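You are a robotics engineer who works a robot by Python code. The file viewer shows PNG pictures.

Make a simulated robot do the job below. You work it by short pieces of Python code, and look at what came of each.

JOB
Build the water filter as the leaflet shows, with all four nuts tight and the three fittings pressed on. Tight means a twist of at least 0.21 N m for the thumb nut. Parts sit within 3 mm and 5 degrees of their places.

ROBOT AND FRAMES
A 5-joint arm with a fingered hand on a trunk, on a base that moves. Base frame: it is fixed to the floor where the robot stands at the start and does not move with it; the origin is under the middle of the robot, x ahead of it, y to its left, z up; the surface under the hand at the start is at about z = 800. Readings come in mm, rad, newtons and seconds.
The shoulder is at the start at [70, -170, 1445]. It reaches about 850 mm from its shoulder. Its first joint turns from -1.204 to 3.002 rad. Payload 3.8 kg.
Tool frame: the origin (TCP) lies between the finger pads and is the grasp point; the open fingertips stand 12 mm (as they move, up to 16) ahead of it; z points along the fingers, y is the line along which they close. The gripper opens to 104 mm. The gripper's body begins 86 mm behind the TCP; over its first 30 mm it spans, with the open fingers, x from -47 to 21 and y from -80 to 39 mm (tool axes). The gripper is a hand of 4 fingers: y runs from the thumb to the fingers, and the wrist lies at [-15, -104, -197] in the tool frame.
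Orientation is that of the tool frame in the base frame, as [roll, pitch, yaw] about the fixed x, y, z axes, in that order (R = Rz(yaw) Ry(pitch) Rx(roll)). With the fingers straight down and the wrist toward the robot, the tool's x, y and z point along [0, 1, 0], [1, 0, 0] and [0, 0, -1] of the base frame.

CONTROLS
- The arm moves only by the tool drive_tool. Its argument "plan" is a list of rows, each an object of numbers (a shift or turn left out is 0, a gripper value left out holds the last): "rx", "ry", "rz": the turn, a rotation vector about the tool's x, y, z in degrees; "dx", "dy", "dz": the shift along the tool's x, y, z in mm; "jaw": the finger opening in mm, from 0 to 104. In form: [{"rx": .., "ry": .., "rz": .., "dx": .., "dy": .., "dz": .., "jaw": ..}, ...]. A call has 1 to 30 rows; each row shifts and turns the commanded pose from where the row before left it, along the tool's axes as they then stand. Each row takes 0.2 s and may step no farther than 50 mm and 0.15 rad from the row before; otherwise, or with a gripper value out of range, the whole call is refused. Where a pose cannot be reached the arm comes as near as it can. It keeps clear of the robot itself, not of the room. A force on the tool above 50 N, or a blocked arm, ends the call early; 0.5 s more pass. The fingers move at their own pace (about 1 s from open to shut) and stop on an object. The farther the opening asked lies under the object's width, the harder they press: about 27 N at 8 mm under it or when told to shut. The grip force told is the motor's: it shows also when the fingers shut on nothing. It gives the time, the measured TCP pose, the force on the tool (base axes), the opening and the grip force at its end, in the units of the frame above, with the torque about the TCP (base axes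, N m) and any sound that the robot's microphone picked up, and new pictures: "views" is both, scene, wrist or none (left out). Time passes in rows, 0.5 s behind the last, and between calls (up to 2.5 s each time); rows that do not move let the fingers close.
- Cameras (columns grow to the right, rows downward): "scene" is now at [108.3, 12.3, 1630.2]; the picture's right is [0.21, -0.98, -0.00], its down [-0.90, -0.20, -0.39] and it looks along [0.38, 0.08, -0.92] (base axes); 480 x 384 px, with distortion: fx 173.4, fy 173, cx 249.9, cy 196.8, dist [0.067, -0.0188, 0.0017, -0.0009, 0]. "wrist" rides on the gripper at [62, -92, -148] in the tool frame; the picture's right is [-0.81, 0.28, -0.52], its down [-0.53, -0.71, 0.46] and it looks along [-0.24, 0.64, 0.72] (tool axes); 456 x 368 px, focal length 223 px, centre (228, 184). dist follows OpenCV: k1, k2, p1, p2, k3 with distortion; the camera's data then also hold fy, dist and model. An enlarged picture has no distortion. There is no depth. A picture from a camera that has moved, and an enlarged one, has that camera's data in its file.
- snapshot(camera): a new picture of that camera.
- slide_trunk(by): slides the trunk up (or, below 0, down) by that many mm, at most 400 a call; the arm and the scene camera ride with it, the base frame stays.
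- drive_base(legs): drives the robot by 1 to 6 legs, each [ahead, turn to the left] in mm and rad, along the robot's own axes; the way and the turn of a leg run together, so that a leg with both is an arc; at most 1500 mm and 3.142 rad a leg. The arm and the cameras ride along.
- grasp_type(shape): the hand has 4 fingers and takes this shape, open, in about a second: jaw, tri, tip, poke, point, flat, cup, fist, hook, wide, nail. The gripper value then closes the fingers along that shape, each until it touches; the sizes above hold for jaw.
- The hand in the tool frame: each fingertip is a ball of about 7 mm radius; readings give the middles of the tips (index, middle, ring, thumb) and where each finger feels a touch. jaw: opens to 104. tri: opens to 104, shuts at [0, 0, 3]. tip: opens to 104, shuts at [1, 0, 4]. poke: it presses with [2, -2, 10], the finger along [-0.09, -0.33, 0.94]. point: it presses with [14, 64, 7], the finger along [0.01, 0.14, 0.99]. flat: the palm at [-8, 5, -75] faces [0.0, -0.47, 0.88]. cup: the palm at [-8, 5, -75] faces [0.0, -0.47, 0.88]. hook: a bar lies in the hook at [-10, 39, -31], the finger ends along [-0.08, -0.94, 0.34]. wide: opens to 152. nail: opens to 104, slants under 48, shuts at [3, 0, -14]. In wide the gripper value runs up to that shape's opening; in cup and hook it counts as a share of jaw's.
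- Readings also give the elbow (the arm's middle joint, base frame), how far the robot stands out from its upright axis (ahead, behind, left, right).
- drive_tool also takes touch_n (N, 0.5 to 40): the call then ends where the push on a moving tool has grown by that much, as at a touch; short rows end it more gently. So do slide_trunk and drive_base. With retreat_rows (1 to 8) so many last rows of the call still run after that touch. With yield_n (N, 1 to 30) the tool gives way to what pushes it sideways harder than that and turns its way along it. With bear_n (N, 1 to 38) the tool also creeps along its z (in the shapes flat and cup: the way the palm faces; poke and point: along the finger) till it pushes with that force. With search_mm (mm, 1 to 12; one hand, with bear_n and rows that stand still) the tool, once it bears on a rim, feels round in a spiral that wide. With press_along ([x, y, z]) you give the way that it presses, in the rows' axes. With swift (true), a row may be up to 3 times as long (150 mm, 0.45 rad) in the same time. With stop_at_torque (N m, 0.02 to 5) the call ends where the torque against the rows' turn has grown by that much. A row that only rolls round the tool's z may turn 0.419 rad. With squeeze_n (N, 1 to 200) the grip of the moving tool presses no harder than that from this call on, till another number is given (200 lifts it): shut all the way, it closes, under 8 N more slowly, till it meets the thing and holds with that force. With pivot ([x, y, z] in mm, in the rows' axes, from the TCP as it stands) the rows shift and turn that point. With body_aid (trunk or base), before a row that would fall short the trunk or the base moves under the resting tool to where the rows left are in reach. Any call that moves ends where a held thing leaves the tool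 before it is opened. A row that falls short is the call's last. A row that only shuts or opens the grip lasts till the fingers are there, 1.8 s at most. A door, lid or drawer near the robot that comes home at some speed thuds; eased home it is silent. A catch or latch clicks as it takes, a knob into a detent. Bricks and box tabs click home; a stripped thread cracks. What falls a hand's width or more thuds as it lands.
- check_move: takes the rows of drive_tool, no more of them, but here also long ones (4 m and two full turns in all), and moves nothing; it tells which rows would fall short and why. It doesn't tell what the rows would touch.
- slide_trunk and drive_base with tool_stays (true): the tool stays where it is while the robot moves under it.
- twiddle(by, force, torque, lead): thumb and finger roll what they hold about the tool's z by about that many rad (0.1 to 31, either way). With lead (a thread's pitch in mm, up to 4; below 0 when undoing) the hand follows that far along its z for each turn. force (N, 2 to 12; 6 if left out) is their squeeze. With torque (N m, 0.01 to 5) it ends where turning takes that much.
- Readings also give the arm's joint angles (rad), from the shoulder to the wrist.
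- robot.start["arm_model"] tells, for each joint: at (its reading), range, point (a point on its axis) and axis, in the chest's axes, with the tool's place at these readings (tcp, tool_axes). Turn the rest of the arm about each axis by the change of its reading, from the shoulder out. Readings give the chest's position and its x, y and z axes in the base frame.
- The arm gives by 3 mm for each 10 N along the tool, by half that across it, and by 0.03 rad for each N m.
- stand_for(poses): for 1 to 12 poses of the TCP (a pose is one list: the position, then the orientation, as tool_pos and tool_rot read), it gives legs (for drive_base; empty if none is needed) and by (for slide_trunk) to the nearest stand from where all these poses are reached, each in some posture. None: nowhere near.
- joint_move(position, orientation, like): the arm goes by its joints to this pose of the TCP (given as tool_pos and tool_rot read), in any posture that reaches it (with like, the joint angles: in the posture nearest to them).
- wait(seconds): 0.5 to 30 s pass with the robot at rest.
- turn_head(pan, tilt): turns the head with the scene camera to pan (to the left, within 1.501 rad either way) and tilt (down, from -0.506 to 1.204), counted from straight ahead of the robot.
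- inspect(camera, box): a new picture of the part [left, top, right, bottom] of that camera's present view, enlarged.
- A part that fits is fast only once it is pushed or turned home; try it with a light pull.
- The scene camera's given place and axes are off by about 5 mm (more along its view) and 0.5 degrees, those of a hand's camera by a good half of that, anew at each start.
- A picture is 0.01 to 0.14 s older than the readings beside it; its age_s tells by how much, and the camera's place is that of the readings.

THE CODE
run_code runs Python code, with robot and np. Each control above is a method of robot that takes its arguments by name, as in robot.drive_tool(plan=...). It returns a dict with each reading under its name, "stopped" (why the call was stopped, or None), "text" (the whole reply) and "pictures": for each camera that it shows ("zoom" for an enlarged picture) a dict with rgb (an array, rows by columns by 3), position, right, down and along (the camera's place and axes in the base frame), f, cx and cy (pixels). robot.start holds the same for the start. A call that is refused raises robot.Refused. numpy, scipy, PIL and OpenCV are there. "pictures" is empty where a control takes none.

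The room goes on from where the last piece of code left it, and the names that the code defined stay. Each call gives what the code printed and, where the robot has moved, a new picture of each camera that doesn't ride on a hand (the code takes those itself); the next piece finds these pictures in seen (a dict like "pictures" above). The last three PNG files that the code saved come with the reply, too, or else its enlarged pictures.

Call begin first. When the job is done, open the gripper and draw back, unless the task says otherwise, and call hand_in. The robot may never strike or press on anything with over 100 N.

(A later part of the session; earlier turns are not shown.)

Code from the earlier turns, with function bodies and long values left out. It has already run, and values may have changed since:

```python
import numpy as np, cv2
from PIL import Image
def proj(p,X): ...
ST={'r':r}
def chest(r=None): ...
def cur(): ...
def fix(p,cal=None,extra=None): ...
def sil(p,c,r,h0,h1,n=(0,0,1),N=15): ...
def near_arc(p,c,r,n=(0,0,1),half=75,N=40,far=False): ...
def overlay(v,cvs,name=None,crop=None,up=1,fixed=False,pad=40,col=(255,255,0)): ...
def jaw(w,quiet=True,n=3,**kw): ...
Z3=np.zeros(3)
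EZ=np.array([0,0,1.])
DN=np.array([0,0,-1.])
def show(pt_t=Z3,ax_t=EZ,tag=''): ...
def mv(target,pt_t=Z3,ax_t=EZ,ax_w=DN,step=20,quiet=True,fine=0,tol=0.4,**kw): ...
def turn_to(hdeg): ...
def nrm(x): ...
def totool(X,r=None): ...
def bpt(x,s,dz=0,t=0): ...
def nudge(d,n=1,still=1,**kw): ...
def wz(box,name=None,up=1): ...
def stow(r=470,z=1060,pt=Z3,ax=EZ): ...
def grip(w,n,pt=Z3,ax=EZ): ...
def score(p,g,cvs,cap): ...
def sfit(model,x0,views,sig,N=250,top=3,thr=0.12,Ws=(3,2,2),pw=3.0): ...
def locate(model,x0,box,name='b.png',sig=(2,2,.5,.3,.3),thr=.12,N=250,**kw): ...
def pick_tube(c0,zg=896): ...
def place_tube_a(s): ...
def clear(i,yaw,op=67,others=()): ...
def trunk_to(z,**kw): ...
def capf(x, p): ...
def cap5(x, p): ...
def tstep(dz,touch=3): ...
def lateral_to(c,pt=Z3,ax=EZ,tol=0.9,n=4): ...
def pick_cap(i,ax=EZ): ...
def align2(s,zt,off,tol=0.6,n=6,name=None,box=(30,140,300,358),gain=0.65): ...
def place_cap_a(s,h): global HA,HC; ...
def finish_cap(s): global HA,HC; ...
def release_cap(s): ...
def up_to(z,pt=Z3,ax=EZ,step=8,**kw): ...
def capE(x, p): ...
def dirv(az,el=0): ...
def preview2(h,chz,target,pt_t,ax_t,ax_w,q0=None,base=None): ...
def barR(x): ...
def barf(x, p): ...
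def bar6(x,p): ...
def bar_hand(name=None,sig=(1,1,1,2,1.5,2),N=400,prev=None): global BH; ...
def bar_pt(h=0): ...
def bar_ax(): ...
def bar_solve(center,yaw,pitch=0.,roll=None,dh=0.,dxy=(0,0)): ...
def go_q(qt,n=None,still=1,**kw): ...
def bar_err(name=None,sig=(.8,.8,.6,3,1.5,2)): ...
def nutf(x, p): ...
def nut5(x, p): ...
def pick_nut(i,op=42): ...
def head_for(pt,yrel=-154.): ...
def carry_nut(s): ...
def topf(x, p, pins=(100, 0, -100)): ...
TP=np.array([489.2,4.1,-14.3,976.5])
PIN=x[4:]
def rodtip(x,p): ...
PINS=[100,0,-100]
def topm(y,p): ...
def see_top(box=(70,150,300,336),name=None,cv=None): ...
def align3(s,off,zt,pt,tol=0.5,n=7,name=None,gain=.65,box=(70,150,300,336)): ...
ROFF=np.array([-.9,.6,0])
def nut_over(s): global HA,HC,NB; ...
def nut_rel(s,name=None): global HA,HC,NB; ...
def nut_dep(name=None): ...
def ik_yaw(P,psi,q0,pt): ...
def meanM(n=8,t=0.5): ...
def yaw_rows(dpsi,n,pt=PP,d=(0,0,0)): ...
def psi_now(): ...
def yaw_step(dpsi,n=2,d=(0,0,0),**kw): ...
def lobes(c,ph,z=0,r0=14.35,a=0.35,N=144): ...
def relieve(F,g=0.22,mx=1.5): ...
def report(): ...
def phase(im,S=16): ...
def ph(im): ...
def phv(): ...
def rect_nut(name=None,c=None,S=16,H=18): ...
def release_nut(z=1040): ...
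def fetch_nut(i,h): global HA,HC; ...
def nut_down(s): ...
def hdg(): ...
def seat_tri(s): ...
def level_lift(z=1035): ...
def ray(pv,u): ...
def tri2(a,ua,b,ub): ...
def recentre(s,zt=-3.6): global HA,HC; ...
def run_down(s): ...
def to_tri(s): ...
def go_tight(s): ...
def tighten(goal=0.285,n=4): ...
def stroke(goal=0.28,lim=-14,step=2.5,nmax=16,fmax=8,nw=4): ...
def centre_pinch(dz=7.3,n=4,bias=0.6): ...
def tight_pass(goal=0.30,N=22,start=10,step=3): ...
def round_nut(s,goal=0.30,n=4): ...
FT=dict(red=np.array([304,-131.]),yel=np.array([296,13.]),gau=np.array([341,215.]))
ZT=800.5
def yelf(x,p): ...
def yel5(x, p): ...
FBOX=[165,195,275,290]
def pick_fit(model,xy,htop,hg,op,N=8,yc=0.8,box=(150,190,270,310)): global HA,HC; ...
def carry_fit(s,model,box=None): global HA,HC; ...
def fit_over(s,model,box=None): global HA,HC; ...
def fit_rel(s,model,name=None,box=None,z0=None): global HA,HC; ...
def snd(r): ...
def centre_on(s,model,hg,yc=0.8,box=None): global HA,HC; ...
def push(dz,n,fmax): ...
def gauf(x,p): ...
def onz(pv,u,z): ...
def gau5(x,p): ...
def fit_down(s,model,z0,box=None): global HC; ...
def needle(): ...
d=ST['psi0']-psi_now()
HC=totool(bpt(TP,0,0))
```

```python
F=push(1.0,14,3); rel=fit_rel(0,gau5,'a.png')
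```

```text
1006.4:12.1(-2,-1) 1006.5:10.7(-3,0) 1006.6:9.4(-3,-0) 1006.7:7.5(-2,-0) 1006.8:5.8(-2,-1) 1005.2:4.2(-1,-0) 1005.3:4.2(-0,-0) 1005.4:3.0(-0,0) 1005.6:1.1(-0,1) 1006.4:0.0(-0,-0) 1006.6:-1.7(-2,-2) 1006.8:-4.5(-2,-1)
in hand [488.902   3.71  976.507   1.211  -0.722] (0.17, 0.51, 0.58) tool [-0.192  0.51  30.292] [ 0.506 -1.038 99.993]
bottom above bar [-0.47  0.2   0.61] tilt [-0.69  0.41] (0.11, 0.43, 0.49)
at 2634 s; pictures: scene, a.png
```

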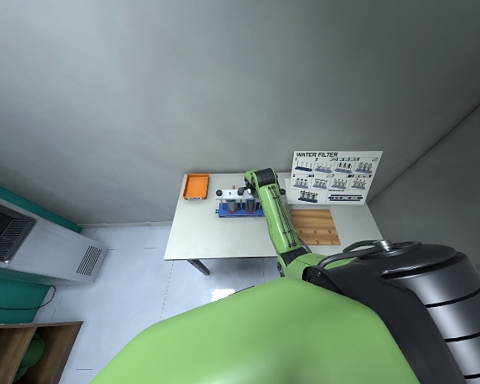

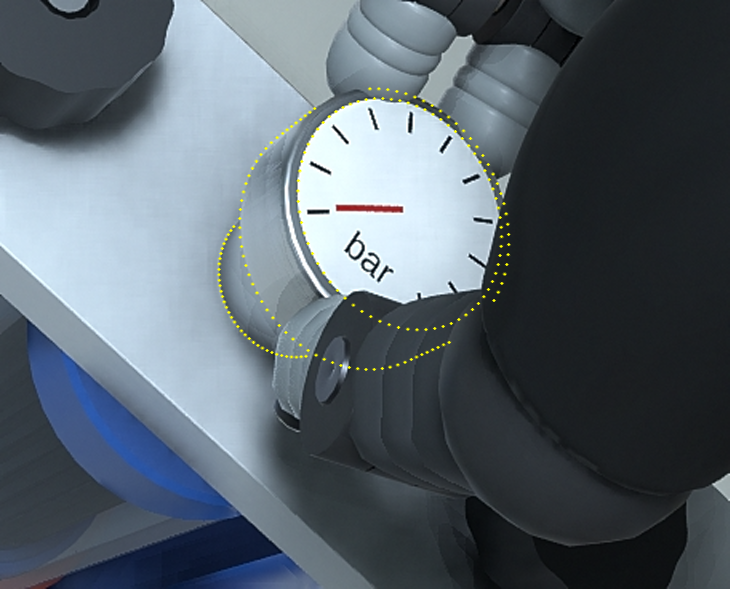

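```python
nudge((0,0,-2),n=1); grip(0,26)
F=push(-1.5,14,21); rel=fit_rel(0,gau5,'a.png'); print(ST['r']['fingertips'],needle())
F=push(1.5,14,0.5); jaw(50,n=4); rel=fit_rel(0,gau5,'b.png'); print(needle())
```

```text
grip pt [ 488.9    3.7 1007.9] tilt(x,y) [0.07 0.13] yaw 9.1 F [-1.0, 0.5, -0.6] M [-0.02, -0.02, -0.05] open 21.1 grip 25.8 chest z 1471.0 q [ 0.223  0.016  1.662 -1.237  0.028]  ['mean force: [-2.07, 0.0, -0.25]', 'touch: [[7.8, 15.3, 4.0], [-5.5, 14.8, 5.6], -, [0.4, -17.5, 3.4]]']
1007.6:0.9(-1,-0) 1007.6:3.6(-1,-1) 1007.5:5.0(-3,-2) 1007.4:6.6(-2,-2) 1006.8:9.4(-2,-2) 1006.7:11.3(-3,-2) 1006.5:14.3(-3,-2) 1006.3:15.7(-3,-1) 1005.5:19.0(-3,-2) 1005.3:20.8(-4,-3) 1005.2:22.7(-4,-2)
in hand [489.752   4.317 975.191   1.558  -0.435] (0.31, 0.42, 0.56) tool [-0.639  0.1   30.013] [ 0.475 -3.029 99.953]
bottom above bar [ 0.33 -0.05 -0.95] tilt [-0.89  0.25] (0.12, 0.43, 0.48)
[[9.6, 16.8, 4.4], [-8.7, 17.7, 4.5], [-25.4, -3.7, -66.7], [0.3, -21.4, 2.7]] -7.4554315679232985
1005.3:20.8(-4,-3) 1005.4:17.8(-4,-2) 1005.5:15.9(-3,-2) 1005.7:13.1(-3,-2) 1005.7:11.0(-2,-1) 1005.9:8.6(-2,-2) 1006.0:6.6(-1,-1) 1006.1:3.4(-1,-1) 1006.2:2.0(-0,-2) 1006.2:0.8(-0,-0) 1006.3:0.8(0,-0) 1007.6:-0.0(-0,0) 1010.7:-0.3(-1,0) ['heard: pop'] 1012.5:-0.4(-0,1)
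in hand [488.426   3.282 977.777   1.033  -0.302] (0.28, 0.82, 0.86) tool [ 0.009  0.146 35.024] [ 0.365 -1.23  99.992]
bottom above bar [-0.54 -0.1   0.63] tilt [-0.59  0.17] (0.13, 0.44, 0.5)
-6.4124175825532745
at 2662 s; pictures: scene, a.png, b.png
```

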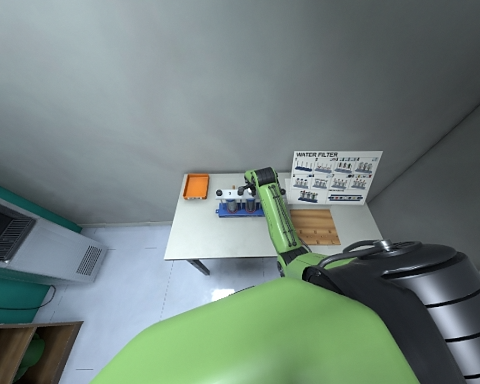

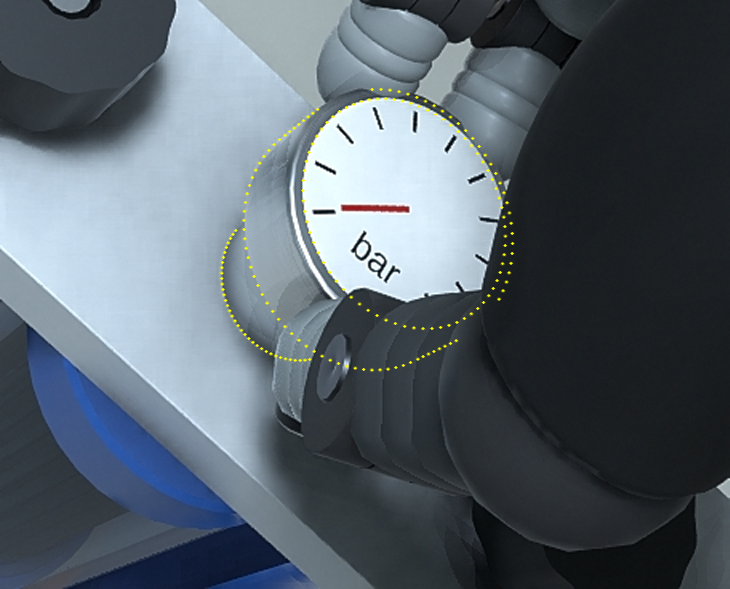

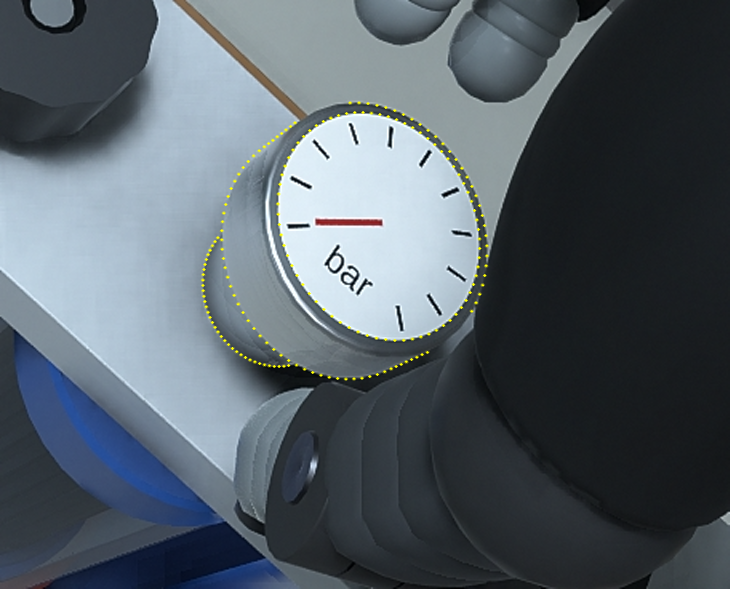

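```python
def upd(r):
    if 'tool_pos' in r: ST['r']=r
    for l in r.get('text','').split('\n'):
        if l.startswith('heard'): print('   <<',l,'at',r.get('time'),'>>')
    return r
def unload(fmin=4.5):
    out=[]
    for k in range(16):
        r=nudge((0,0,1.0),n=1,still=3); F=np.array(r['mean force']); out.append(f"{cur()[0][2]:.1f}:{F[2]:.1f}")
        if F[2]<fmin: break
    print(' '.join(out))
centre_on(0,gau5,26.5); grip(0,18)
F=push(-1.0,14,14); print(needle()); unload(); jaw(50,n=5); show(); rel=fit_rel(0,gau5,'b.png'); print(needle())
```

```text
in hand [490.059   4.199 975.797   0.411  -0.391] (0.2, 0.71, 0.88) tool [-0.154  1.276 31.206] [ 0.352 -0.601 99.998]
in hand [488.183   5.008 976.27    0.355  -0.396] (0.16, 0.69, 0.87) tool [ 0.014  0.317 30.031] [ 0.349 -0.546 99.998]
grip pt [ 487.9    4.9 1005.9] tilt(x,y) [0.14 0.08] yaw 9.4 F [-0.1, 1.0, -0.2] M [0.01, -0.02, -0.02] open 23.2 grip 18.1 chest z 1468.4 q [ 0.225  0.016  1.656 -1.234  0.026]  ['mean force: [0.57, 0.19, 0.22]', 'touch: [[7.4, 13.5, 4.2], [-6.4, 13.7, 4.1], -, [0.5, -17.6, 3.4]]']
   << heard: snap at 2667.4 >>
1007.0:1.7(1,1) ['heard: snap'] 1006.8:2.3(2,-1) 1006.6:4.2(1,-1) 1004.3:6.1(1,-0) 1004.2:7.4(0,-0) 1004.2:7.6(2,0) 1004.1:9.2(2,-1) 1004.0:10.5(2,-0) 1003.9:14.2(-0,-0)
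-7.900845437731476
1004.1:11.4 1004.2:9.6 1004.3:8.1 1004.3:8.0 1004.4:6.0 1004.6:4.0
 pt [ 488.9    4.6 1004.5] tilt(x,y) [-0.08 -0.07] yaw 9.4 F [0.5, -1.1, 0.3] M [-0.02, -0.02, -0.04] open 49.7 grip 0.0 chest z 1469.3 q [ 0.227  0.014  1.649 -1.232  0.023]  ['mean force: [0.33, 0.38, 0.2]']
in hand [488.639   4.324 975.662   1.148  -0.407] (0.24, 0.68, 0.84) tool [-0.2   -0.256 28.838] [ 0.69  -0.907 99.994]
bottom above bar [ 0.13  0.15 -0.22] tilt [-0.66  0.23] (0.09, 0.38, 0.44)
-7.0865986054090655
at 2683 s; pictures: scene, b.png
```

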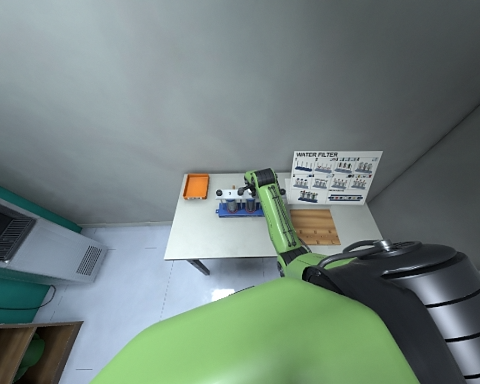

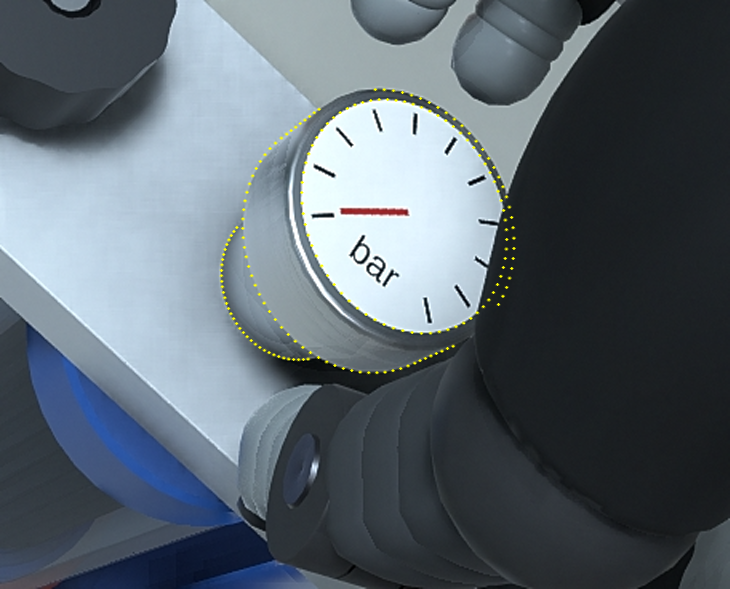

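```python
ST['pt'],ST['ax']=Z3,EZ; nudge((0,0,30),n=6); p,R=cur(); mv([*p[:2],1050],step=10)
turn_to(head_for(bpt(TP,-100),-158)); jaw(40); mv(bpt(TP,-100,62),step=8)
x,q=locate(yel5,[*bpt(TP,-100,0),0,0],[150,190,275,300],'c.png',sig=(1.5,1.5,.5,.2,.2),N=400); assert q[2]>.6
r=mv(x[:3]+[0,0,40],np.array([0,.8,0]),step=5,touch_n=3); r=mv(x[:3]+[0,0,19.5],np.array([0,.8,0]),step=4,touch_n=3); assert not r['stopped']
HC=totool(x[:3]); centre_on(-100,yel5,15.5); grip(0,18)
F=push(-1.0,14,14); unload(); jaw(40,n=5); show(); rel=fit_rel(-100,yel5,'a.png')
```

```text
located [481.254 -96.068 975.788  -0.105   0.075] (0.17, 0.78, 0.96)
in hand [480.266 -95.519 975.339  -0.394   0.326] (0.19, 0.65, 0.9) tool [ 0.667 -0.912 19.963] [-0.32   0.558 99.998]
in hand [480.6   -95.738 975.619  -0.073   0.144] (0.19, 0.55, 0.91) tool [-0.375  0.136 19.281] [-0.343  0.234 99.999]
in hand [479.033 -96.296 975.279  -0.237   0.083] (0.17, 0.6, 0.92) tool [-0.517  1.17  19.119] [-0.279  0.397 99.999]
grip pt [479.9 -95.5 993.7] tilt(x,y) [-0.09  0.  ] yaw -0.8 F [-0.1, -0.1, -0.2] M [0.0, -0.01, 0.05] open 13.5 grip 16.8 chest z 1469.3 q [ 0.25   0.012  1.58  -1.185  0.023]  ['mean force: [0.88, -0.12, 0.44]', 'touch: [[5.9, 8.3, 3.7], [-6.5, 8.3, 4.6], -, [0.0, -11.5, 3.0]]']
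993.6:1.9(0,0) 993.6:2.0(1,0) 993.5:4.0(0,0) 993.3:6.0(-1,0) 993.3:7.7(0,1) 993.1:9.0(-1,1) 993.0:8.5(-0,1) 992.8:10.3(-1,1) 993.7:12.5(-1,1) 993.6:13.1(-2,1) 993.4:13.5(-1,1) 993.3:14.7(-2,1)
993.3:14.7 993.4:13.7 993.4:11.7 991.9:10.4 991.9:9.2 992.0:7.3 992.2:5.9 992.2:5.9 992.3:4.7 992.2:1.8
 pt [480.5 -95.8 991.4] tilt(x,y) [0.09 0.17] yaw -0.8 F [0.0, -0.4, -0.4] M [-0.02, 0.02, 0.02] open 41.3 grip 0.1 chest z 1469.8 q [ 0.25   0.01   1.574 -1.176  0.023]  ['mean force: [-0.05, 0.07, 0.23]']
in hand [480.917 -96.556 973.106  -0.131   0.359] (0.31, 0.73, 0.91) tool [-0.805  0.398 18.292] [-0.657 -0.023 99.998]
bottom above bar [ 0.97 -1.32 -2.41] tilt [ 0.08 -0.21] (0.11, 0.25, 0.26)
at 2720 s; pictures: scene, c.png, a.png
```

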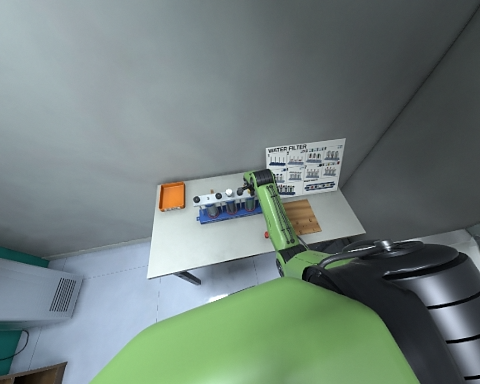

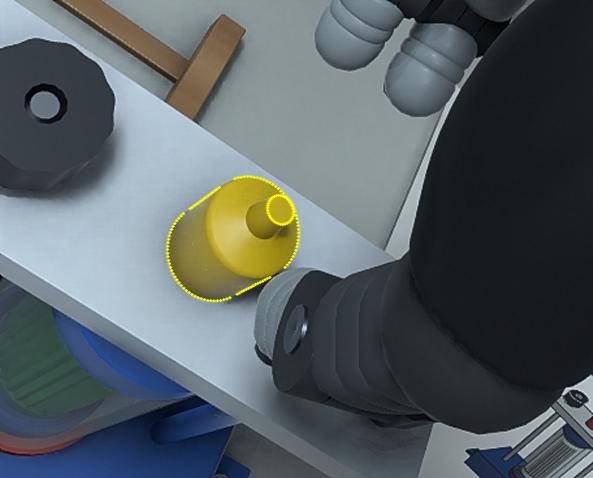

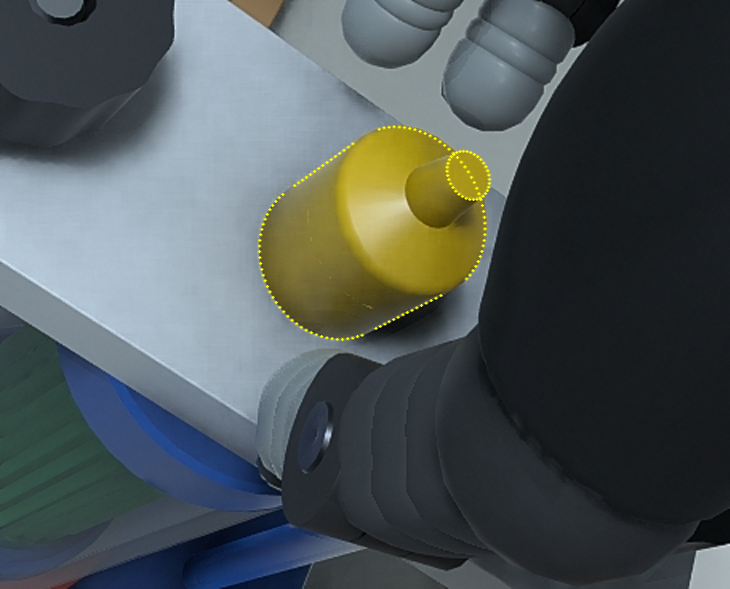

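```python
ST['pt'],ST['ax']=Z3,EZ; nudge((0,0,38),n=7); stow(430,1060)
turn_to(head_for(FT['red'],-160)); jaw(50); mv([*FT['red'],1010],step=12); trunk_to(1420); mv([*FT['red'],900],step=10,quiet=False)
za=wz([140,185,270,310],'a.png',1.6)
c,Rc=chest(); t=c+Rc@np.array([335,-215,0]); mv([*t[:2],885],step=10); mv([*t[:2],845],step=8,quiet=False,touch_n=3)
z0=wz([0,0,456,368]); u=proj(fix(z0),[*FT['red'],818])[0]; print(u)
zc=wz([u[0]-45,u[1]-36,u[0]+45,u[1]+36],'b.png',1.6)
```

```text
pt [ 305.6 -131.1  897.3] tilt(x,y) [-0.11 -0.22] yaw -5.5 F [0.6, -0.6, 1.2] M [0.02, 0.0, 0.03] open 49.7 grip 0.0 chest z 1419.8 q [-0.234  0.017  1.955 -1.077  0.028]  
 pt [ 226.3 -179.4  844.7] tilt(x,y) [0.1  0.04] yaw -12.1 F [-0.3, 0.5, 0.3] M [0.01, -0.03, 0.03] open 49.7 grip 0.2 chest z 1419.8 q [-0.45   0.171  1.902 -0.815  0.26 ]  
[177.332 151.575]
at 2736 s; pictures: scene, a.png, b.png
```

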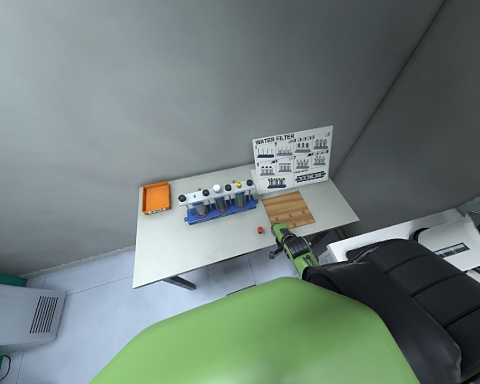

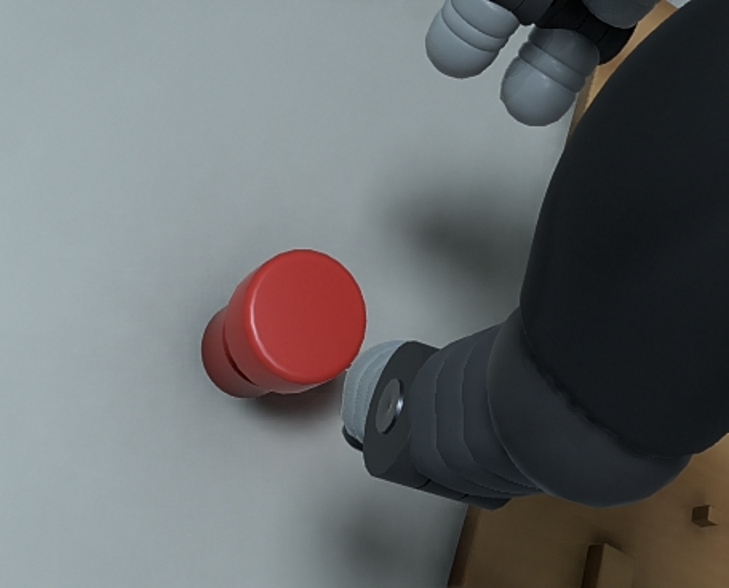

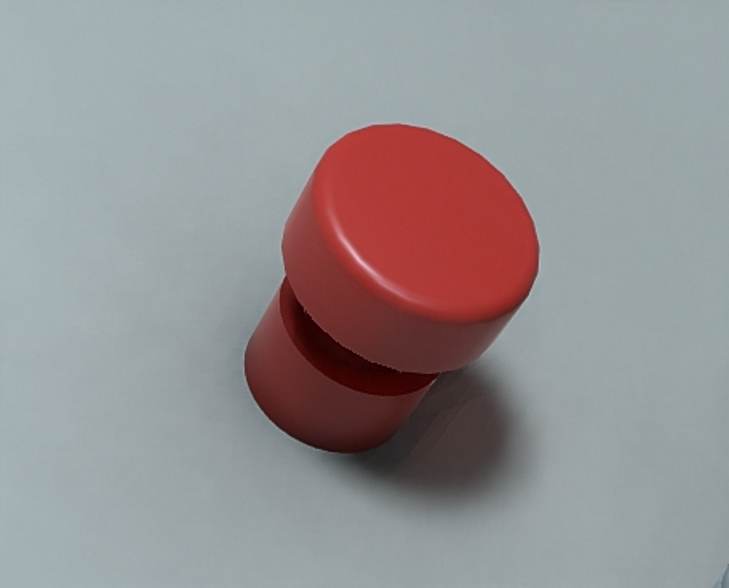

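```python
def redf(x,p):
    c=np.array([x[0],x[1],ZT]); Rh,H,H0,Rs,H1=x[2:7]
    return [near_arc(p,c+[0,0,H0],Rh,half=80,N=40),near_arc(p,c+[0,0,H-.7],Rh-.4,half=80,N=40,far=True),near_arc(p,c+[0,0,.3],Rs,half=75,N=36),near_arc(p,c+[0,0,H1],Rs,half=60,N=24)]+sil(p,c,Rh,H0+1,H-2,N=8)+sil(p,c,Rs,1,9,N=6)
x,q=sfit(redf,[304,-131,14,38,26,11,16],[zc],[2.5,2.5,.8,2.5,2.5,.5,2],N=2000); print(x,q); RF=x
x2,q=sfit(redf,x,[za],[2,2,.05,.2,.2,.05,.2],N=500); print(x2,q)
Image.fromarray(overlay(zc,lambda p:redf(x,p),crop='auto',up=2.5)).save('a.png')
Image.fromarray(overlay(za,lambda p:redf(x2,p),crop='auto',up=2.5)).save('b.png')
```

```text
[ 303.018 -132.611   13.916   36.293   24.261   10.976   14.34 ] (0.08, 0.9, 0.98)
[ 303.001 -132.188   13.914   36.157   24.227   10.956   14.293] (0.17, 0.88, 0.91)
at 2736 s; pictures: a.png, b.png
```

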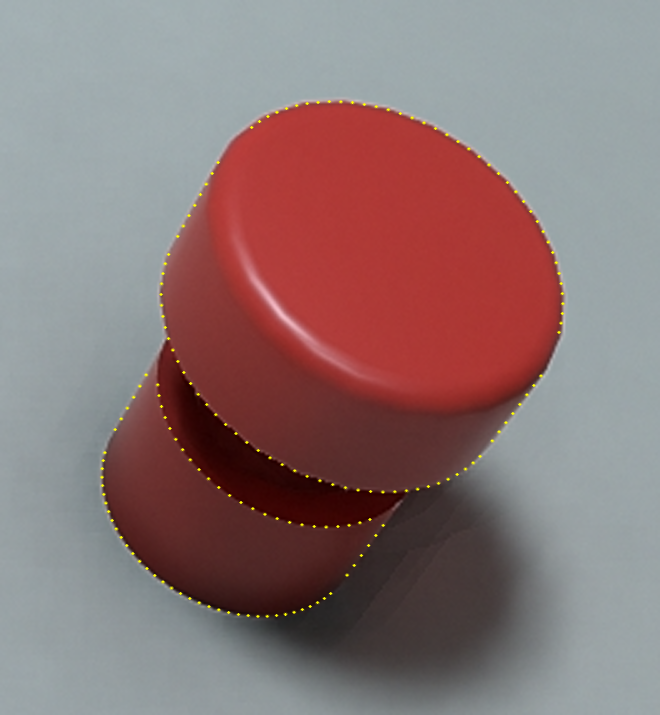

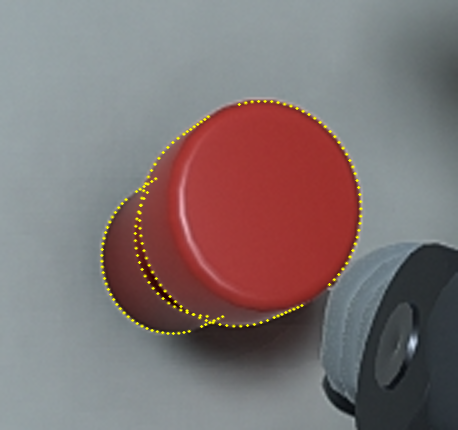

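```python
def red5(x,p):
    n=nrm(x[3:5]/100); c=x[:3]
    return [near_arc(p,c+24.2*n,13.95,n,half=80,N=40),near_arc(p,c+35.5*n,13.55,n,half=80,N=40,far=True),near_arc(p,c+.3*n,11,n,half=75,N=36),near_arc(p,c+14.3*n,11,n,half=45,N=16)]+sil(p,c,13.95,25.2,34,n,N=10)+sil(p,c,11,1,9,n,N=6)
p,R=cur(); mv([*p[:2],885],step=8); mv([303,-132.3,885],step=10)
pick_fit(red5,np.array([303,-132.3]),36,29.6,46)
```

```text
located [ 302.093 -133.586  801.079    0.067   -0.032] (0.14, 0.79, 0.88)
located [ 303.509 -133.547  800.573    0.057    0.018] (0.15, 0.76, 0.97)
  off [ -1.486   0.034 -47.625]
located [ 303.694 -132.379  801.24     0.106    0.012] (0.13, 0.85, 0.97)
  off [ -0.002   0.301 -48.559]
 pt [ 300.4 -132.2  833.1] tilt(x,y) [-0.07  0.18] yaw -5.8 F [-0.5, 0.2, -0.5] M [0.03, 0.02, -0.02] open 46.7 grip 0.1 chest z 1419.8 q [-0.232  0.019  1.723 -0.845  0.035]  
in hand [ 301.579 -132.291  801.239    0.155   -0.145] (0.13, 0.77, 0.98) tool [-0.068  1.233 31.859] [ -0.171  -0.01  100.   ]
grip pt [ 300.4 -132.5  833.2] tilt(x,y) [-0.09  0.07] yaw -5.8 F [-0.2, -0.5, 0.0] M [-0.02, 0.0, -0.01] open 21.5 grip 8.1 chest z 1419.8 q [-0.232  0.019  1.724 -0.845  0.035]  ['mean force: [-0.01, -0.04, 0.17]', 'touch: [[7.7, 11.6, 3.8], [-6.0, 11.7, 3.8], -, [0.1, -13.8, 2.9]]']
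 pt [ 301.7 -133.2  857.5] tilt(x,y) [-0.09  0.07] yaw -5.8 F [0.5, 0.2, -0.5] M [-0.02, -0.03, 0.01] open 21.4 grip 8.1 chest z 1419.8 q [-0.241  0.021  1.815 -0.929  0.037]  ['touch: [[6.7, 11.7, 3.9], [-5.8, 11.8, 3.8], -, [0.0, -13.2, 2.3]]']
in hand [ 302.625 -132.975  825.1      1.011   -0.459] (0.11, 0.63, 0.74) tool [ 0.284  0.949 32.399] [ 0.255 -0.893 99.996]
[[8.7, 15.7, 3.4], [-7.8, 16.0, 2.2], [-25.0, -5.6, -64.9], [-0.3, -19.3, 2.9]]
at 2752 s; pictures: scene, b.png, a.png
```

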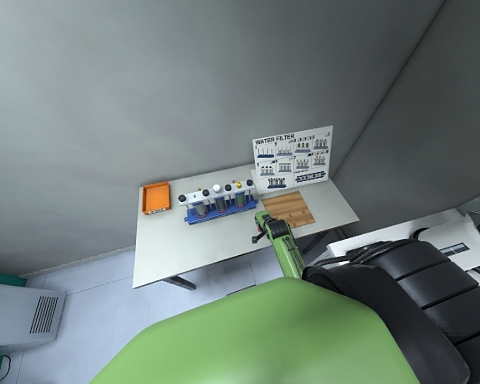

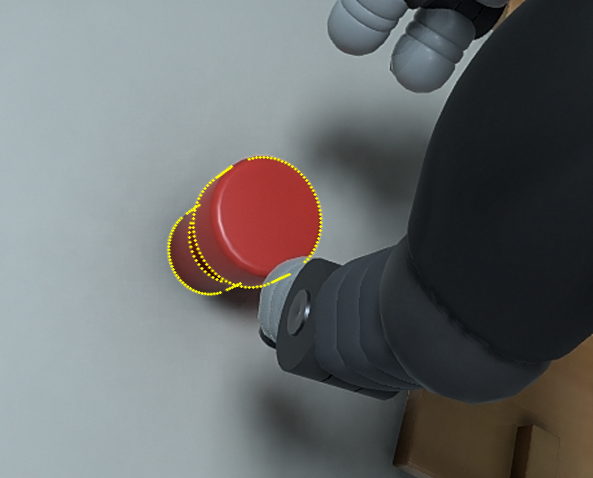

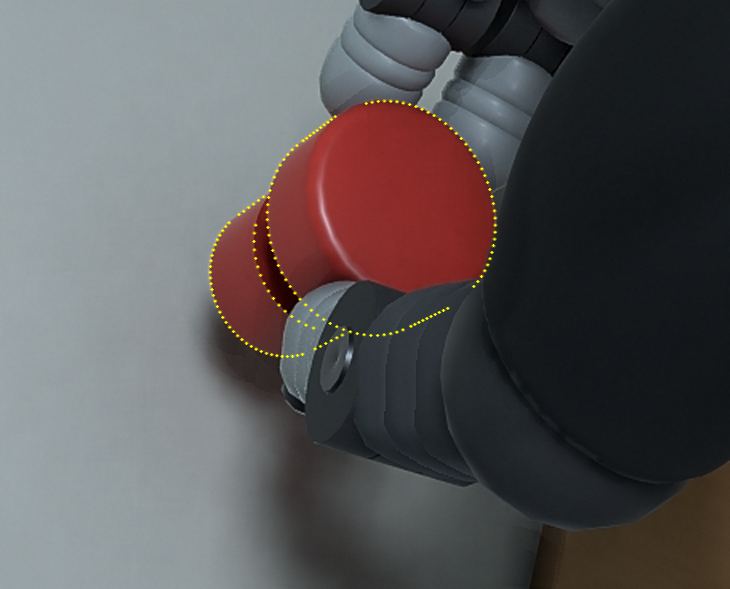

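```python
y=carry_fit(100,red5)
```

```text
pt [ 498.1  104.3 1018.9] tilt(x,y) [-0.25 -0.09] yaw 19.0 F [0.4, 0.1, 0.1] M [-0.05, -0.03, 0.0] open 20.8 grip 8.3 chest z 1469.7 q [ 0.288  0.01   1.73  -1.377  0.017]  ['touch: [[7.1, 11.7, 4.0], [-5.2, 11.9, 4.0], -, [0.7, -13.1, 3.6]]']
in hand [ 498.145  103.879 1018.684    1.857    2.29 ] (0.13, 0.62, 0.74) tool [-0.168  0.88  32.612] [-1.562 -2.04  99.967]
[488.926   4.422 -14.219 976.139] (0.09, 0.46, 0.51)
at 2766 s; pictures: scene, a.png, b.png
```

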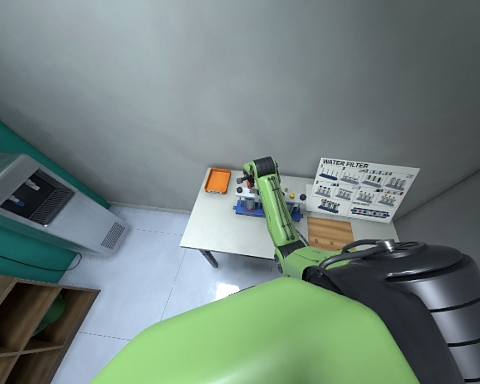

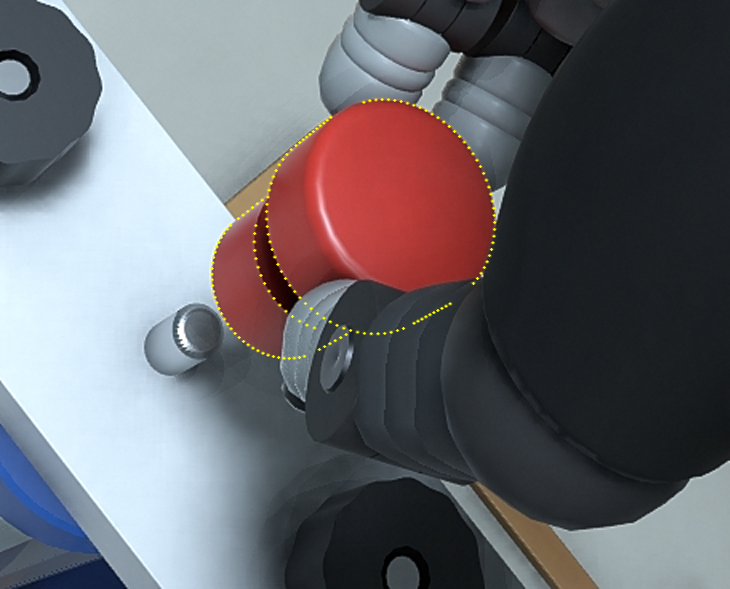

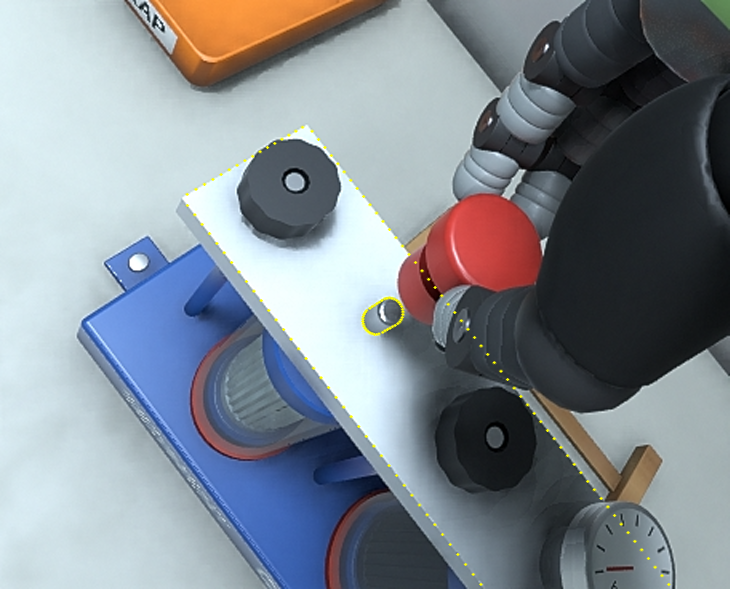

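```python
zt=ST['zt']; NO={}
for s in (150,50):
    x,q=sfit(nut5,[*(bpt(y,s,17.6)+ROFF),0,0],[zt],(1,1,.3,.1,.1),N=300); NO[s]=x[:3]-bpt(y,s,0); print(s,NO[s],q)
def topm(y,p): return topf(np.r_[y,PIN],p,PINS)+[c for s in NO for c in nut5(np.r_[bpt(y,s,0)+NO[s],0,0],p)]
print(see_top())
y,e=fit_over(100,red5); rel=fit_rel(100,red5,'a.png')
```

```text
150 [-0.561  0.541 17.496] (0.16, 0.72, 0.94)
50 [-0.518  0.282 17.564] (0.21, 0.7, 0.98)
(array([488.962,   4.407, -14.207, 976.082]), (0.13, 0.61, 0.75))
in hand [498.017 103.967 997.423   0.424   0.847] (0.14, 0.63, 0.74) tool [-0.226  0.853 32.696] [-1.775 -2.423 99.955]
in hand [498.029 103.97  997.41    0.387   0.781] (0.13, 0.58, 0.74) tool [-0.226  0.865 32.71 ] [-1.724 -2.368 99.957]
  top [488.795   5.374 -14.168 976.495] (0.16, 0.55, 0.67) err [ 0.204  0.96  -4.422]
  top [489.229   3.261 -14.377 976.234] (0.18, 0.55, 0.66) err [ 0.427  0.282 -1.282]
  top [489.552   3.816 -14.45  977.812] (0.17, 0.55, 0.66) err [ 0.297 -0.567 -2.204]
  top [489.349   4.055 -14.393 976.861] (0.15, 0.55, 0.66) err [-0.043 -0.324 -0.355]
in hand [498.918 103.938 993.763   0.555   0.317] (0.13, 0.65, 0.74) tool [-0.192  0.813 32.656] [-1.431 -2.285 99.964]
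bottom above bar [-0.01  0.34 16.9 ] tilt [-0.32 -0.18] (0.16, 0.56, 0.66)
at 2770 s; pictures: scene, c.png, b.png, a.png
```

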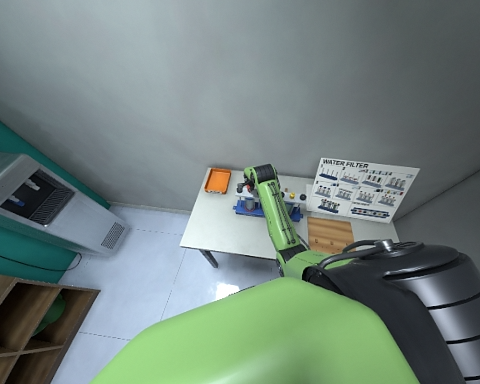

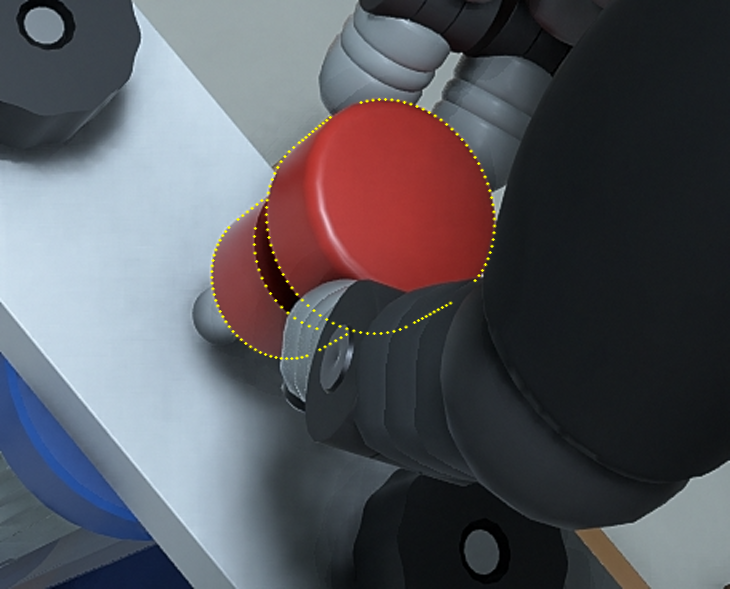

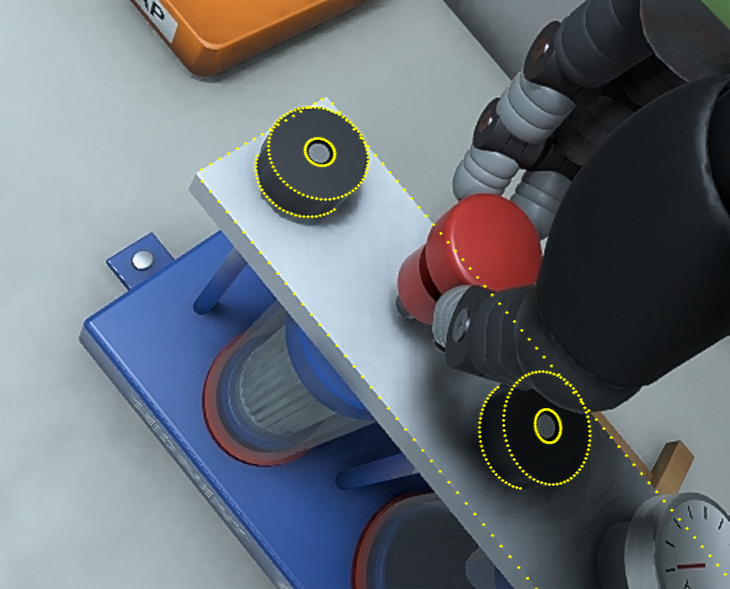

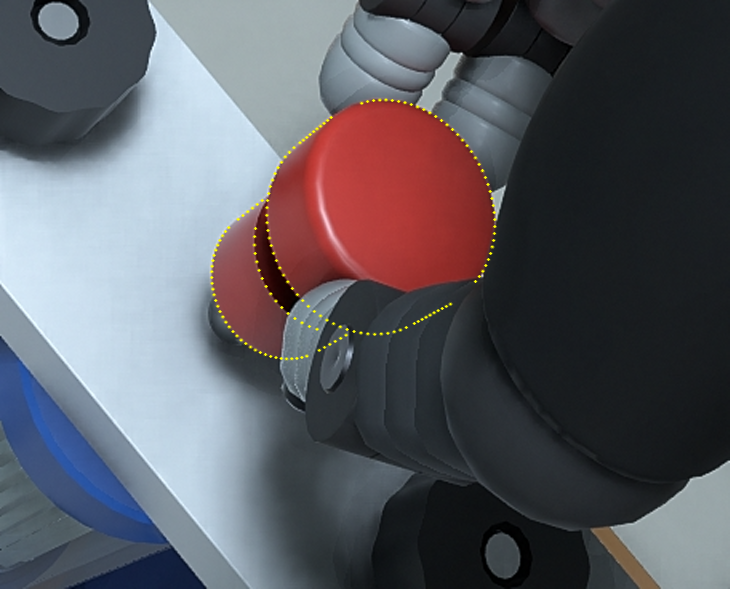

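```python
rel=fit_down(100,red5,32.6); show()
```

```text
in hand [498.967 103.939 993.668   0.656   0.262] (0.12, 0.66, 0.74) tool [-0.206  0.859 32.751] [-1.348 -2.364 99.963]
bottom above bar [ 0.04  0.35 16.81] tilt [-0.38 -0.15] (0.18, 0.56, 0.66)
   rel [-0.   0.4 16.9] F [-0.02 -0.14 -0.02] []
in hand [497.744 103.81  989.638   0.259  -0.86 ] (0.15, 0.64, 0.73) tool [ 0.061  1.051 32.586] [-0.302 -1.54  99.988]
bottom above bar [ 0.48  0.04 12.78] tilt [-0.15  0.49] (0.18, 0.52, 0.64)
   rel [ 0.5  0.  12.8] F [0.28 0.12 0.27] []
in hand [498.727 103.423 985.304  -0.905  -0.706] (0.11, 0.57, 0.72) tool [-0.202  1.545 32.626] [-0.807 -0.58  99.995]
bottom above bar [ 0.62 -0.31  9.09] tilt [0.52 0.4 ] (0.2, 0.52, 0.65)
   rel [ 0.6 -0.3  9.1] F [-0.21 -0.1   1.25] touch
in hand [499.005 104.002 983.143  -1.75   -0.42 ] (0.13, 0.56, 0.73) tool [-0.404  1.459 32.483] [-1.339  0.135 99.991]
bottom above bar [ 0.55 -0.29  7.02] tilt [1.   0.24] (0.21, 0.52, 0.63)
   rel [ 0.6 -0.3  7. ] F [0.12 0.12 0.94] touch
in hand [498.684 103.149 983.884  -0.779   2.324] (0.15, 0.62, 0.72) tool [-0.953  0.925 32.228] [-3.749 -1.731 99.915]
bottom above bar [ 0.51 -0.3   6.87] tilt [ 0.45 -1.33] (0.22, 0.52, 0.62)
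   rel [ 0.6 -0.3  6.7] F [ 0.38  0.15 -0.46] touch
in hand [498.579 104.324 982.421  -2.022   2.751] (0.14, 0.62, 0.71) tool [-1.107  1.257 32.49 ] [-4.638 -0.486 99.891]
bottom above bar [ 0.48 -0.31  5.3 ] tilt [ 1.16 -1.58] (0.22, 0.54, 0.62)
   rel [ 0.5 -0.3  5.2] F [0.5 0.1 0.8] touch
in hand [498.639 104.338 982.246  -2.01    3.273] (0.14, 0.6, 0.72) tool [-1.175  1.13  32.366] [-5.13  -0.857 99.865]
bottom above bar [ 0.56 -0.3   5.08] tilt [ 1.15 -1.87] (0.21, 0.52, 0.63)
   rel [ 0.7 -0.3  4.9] F [0.52 0.29 1.41] touch
in hand [498.045 103.386 980.811  -2.161   1.88 ] (0.19, 0.57, 0.72) tool [-1.033  1.53  32.407] [-3.852 -0.182 99.926]
bottom above bar [ 0.55 -0.33  4.81] tilt [ 1.24 -1.08] (0.2, 0.52, 0.62)
   rel [ 0.6 -0.3  4.7] F [-0.06  0.18  1.1 ] touch
in hand [497.977 103.428 980.534  -0.982   0.882] (0.16, 0.6, 0.72) tool [-0.784  1.288 32.381] [-2.542 -0.796 99.965]
bottom above bar [ 0.49 -0.3   4.54] tilt [ 0.56 -0.51] (0.21, 0.51, 0.62)
 pt [ 496.2  103.2 1012.9] tilt(x,y) [0.55 1.02] yaw 17.9 F [0.6, 0.5, 1.2] M [0.02, 0.03, -0.02] open 19.6 grip 7.9 chest z 1469.7 q [ 0.243  0.012  1.646 -1.227  0.04 ]  ['mean force: [0.07, 0.13, 1.08]', 'touch: [[6.9, 12.1, 4.4], [-7.4, 10.3, 2.7], -, [-0.1, -13.0, 3.0]]']
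at 2792 s; pictures: scene, a.png
```

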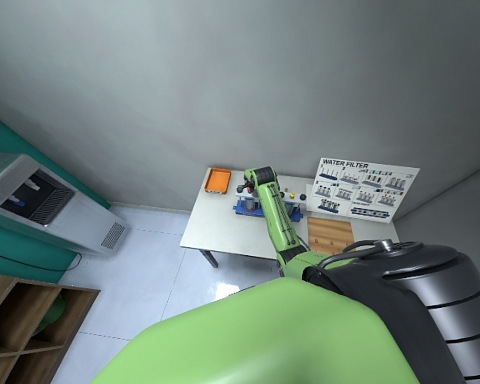

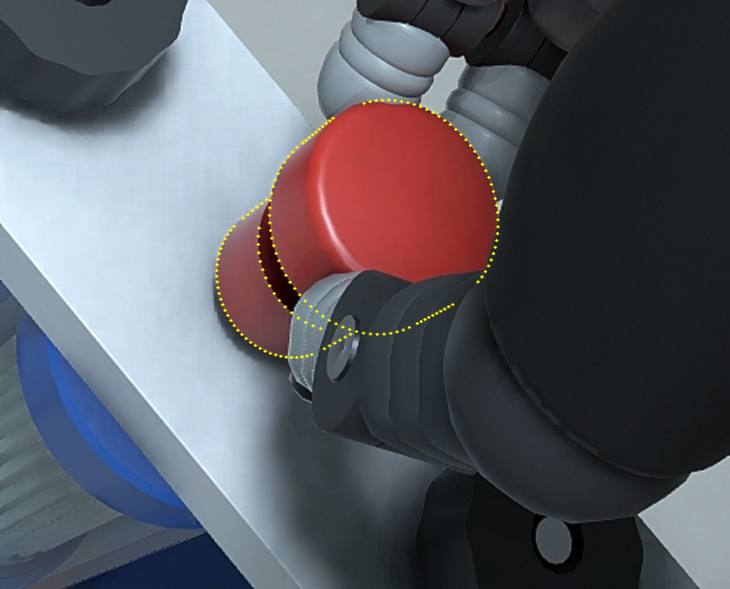

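```python
F=push(-1.0,10,6); rel=fit_rel(100,red5,'a.png'); show()
```

```text
1012.7:2.4(-0,1) 1013.7:4.0(-0,-0) 1013.6:4.3(-0,-0) 1013.3:5.5(-0,0) 1011.4:6.9(-0,-0)
in hand [499.267 103.421 979.652  -0.646   1.15 ] (0.15, 0.61, 0.72) tool [-1.063  1.098 31.767] [-2.592 -1.798 99.95 ]
bottom above bar [ 0.63 -0.31  3.76] tilt [ 0.37 -0.66] (0.21, 0.52, 0.62)
 pt [ 497.4  103.5 1011.4] tilt(x,y) [0.89 1.07] yaw 17.9 F [0.2, -0.1, 7.1] M [-0.03, 0.07, 0.03] open 19.4 grip 8.0 chest z 1470.9 q [ 0.241  0.01   1.639 -1.216  0.04 ]  ['mean force: [-0.25, -0.18, 6.89]', 'touch: [[7.6, 10.2, 3.5], [-7.0, 11.8, 3.5], -, [0.1, -12.8, 3.5]]']
at 2797 s; pictures: scene, a.png
```

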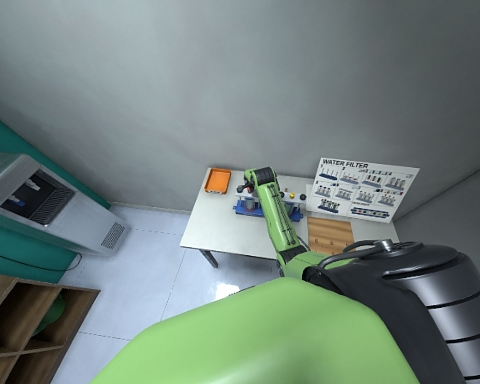

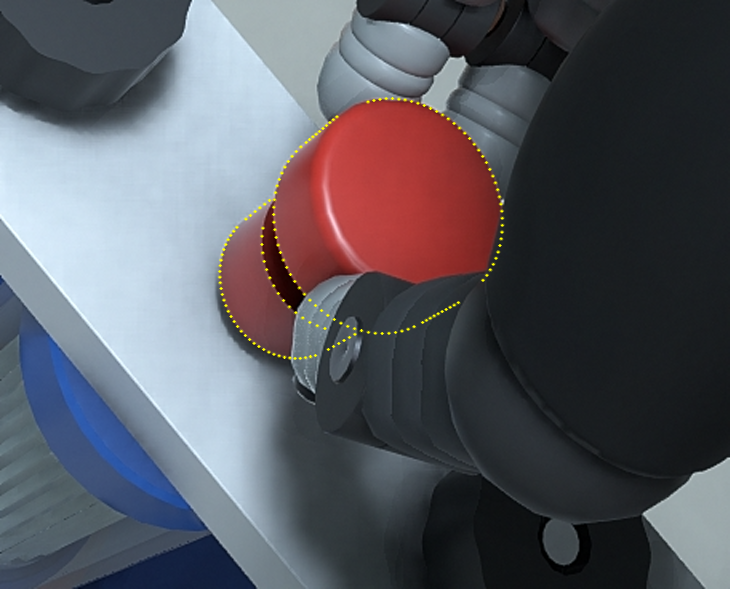

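```python
grip(0,20); print(ST['r']['fingertips'])
F=push(-1.0,7,14); rel=fit_rel(100,red5,'a.png'); show()
```

```text
grip pt [ 497.5  103.4 1011.3] tilt(x,y) [0.89 1.07] yaw 17.9 F [-0.9, -0.4, 6.6] M [-0.03, 0.03, 0.0] open 17.4 grip 20.0 chest z 1470.9 q [ 0.241  0.01   1.639 -1.215  0.04 ]  ['mean force: [-0.38, -0.38, 6.43]', 'touch: [[8.0, 11.8, 4.4], [-6.9, 12.0, 4.0], -, [-0.4, -13.2, 2.8]]']
[[9.4, 13.5, 3.6], [-9.1, 14.4, 3.0], [-25.3, -4.5, -66.4], [1.0, -16.4, 2.2]]
   << heard: snap at 2802.8 >>
1011.2:7.6(-0,-0) 1010.7:8.3(-1,-1) 1010.2:9.4(-1,-1) 1009.7:7.8(-1,-0) 1007.7:7.7(-1,-0) ['heard: snap'] 1006.2:8.0(-0,-0) 1006.0:9.9(-0,-1)
in hand [498.865 104.119 974.573  -1.331   1.783] (0.11, 0.59, 0.7) tool [-1.438  1.074 31.44 ] [-3.605 -1.439 99.925]
bottom above bar [ 0.71 -0.35 -0.99] tilt [ 0.76 -1.02] (0.21, 0.51, 0.59)
 pt [ 496.9  104.5 1006. ] tilt(x,y) [0.91 1.2 ] yaw 17.9 F [-0.1, -0.5, 9.8] M [0.03, 0.02, -0.02] open 16.8 grip 20.5 chest z 1470.9 q [ 0.239  0.01   1.623 -1.196  0.04 ]  ['mean force: [-0.39, -1.04, 9.95]', 'touch: [[7.5, 12.3, 4.3], [-7.5, 10.5, 2.8], -, [-0.2, -13.7, 3.1]]']
at 2805 s; pictures: scene, a.png
```

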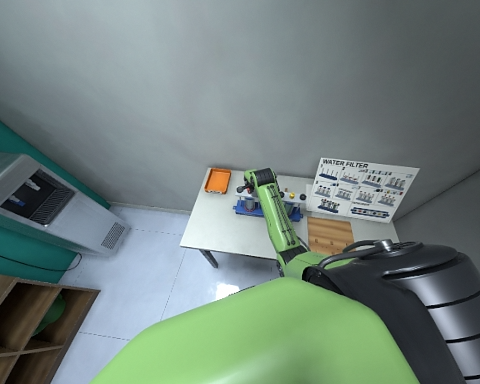

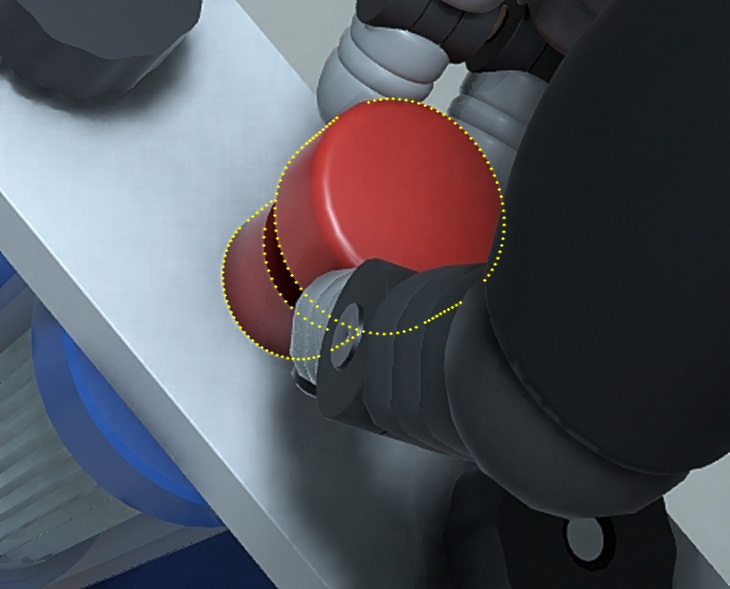

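```python
F=push(-1.0,6,13.5); unload(); jaw(46,n=5); show(); rel=fit_rel(100,red5,'a.png'); rel=fit_rel(100,red5)
```

```text
1005.9:9.8(-1,-1) 1006.4:11.6(-0,-1) 1006.2:13.2(-1,-1) 1006.2:13.4(-2,-1) 1006.0:14.7(-2,-2)
1006.0:15.0 1006.0:13.8 1006.1:12.0 1006.2:9.9 1006.3:8.6 1006.5:6.8 1006.6:5.5 1006.6:5.8 1006.7:3.9
 pt [ 497.4  103.3 1006.9] tilt(x,y) [0.71 1.07] yaw 17.8 F [0.0, 0.0, 0.5] M [0.01, 0.0, 0.04] open 46.6 grip 0.0 chest z 1470.7 q [ 0.241  0.01   1.628 -1.206  0.042]  ['mean force: [0.22, -0.56, 0.38]']
in hand [498.628 103.16  975.295  -0.341   1.068] (0.11, 0.84, 0.97) tool [-0.952  0.57  31.609] [-2.52  -1.761 99.953]
bottom above bar [ 0.49 -0.34 -0.79] tilt [ 0.2  -0.61] (0.21, 0.41, 0.5)
in hand [498.624 103.166 975.297  -0.328   1.045] (0.11, 0.83, 0.97) tool [-0.945  0.568 31.608] [-2.495 -1.767 99.953]
bottom above bar [ 0.52 -0.34 -0.85] tilt [ 0.19 -0.6 ] (0.2, 0.4, 0.5)
at 2821 s; pictures: scene, a.png
```

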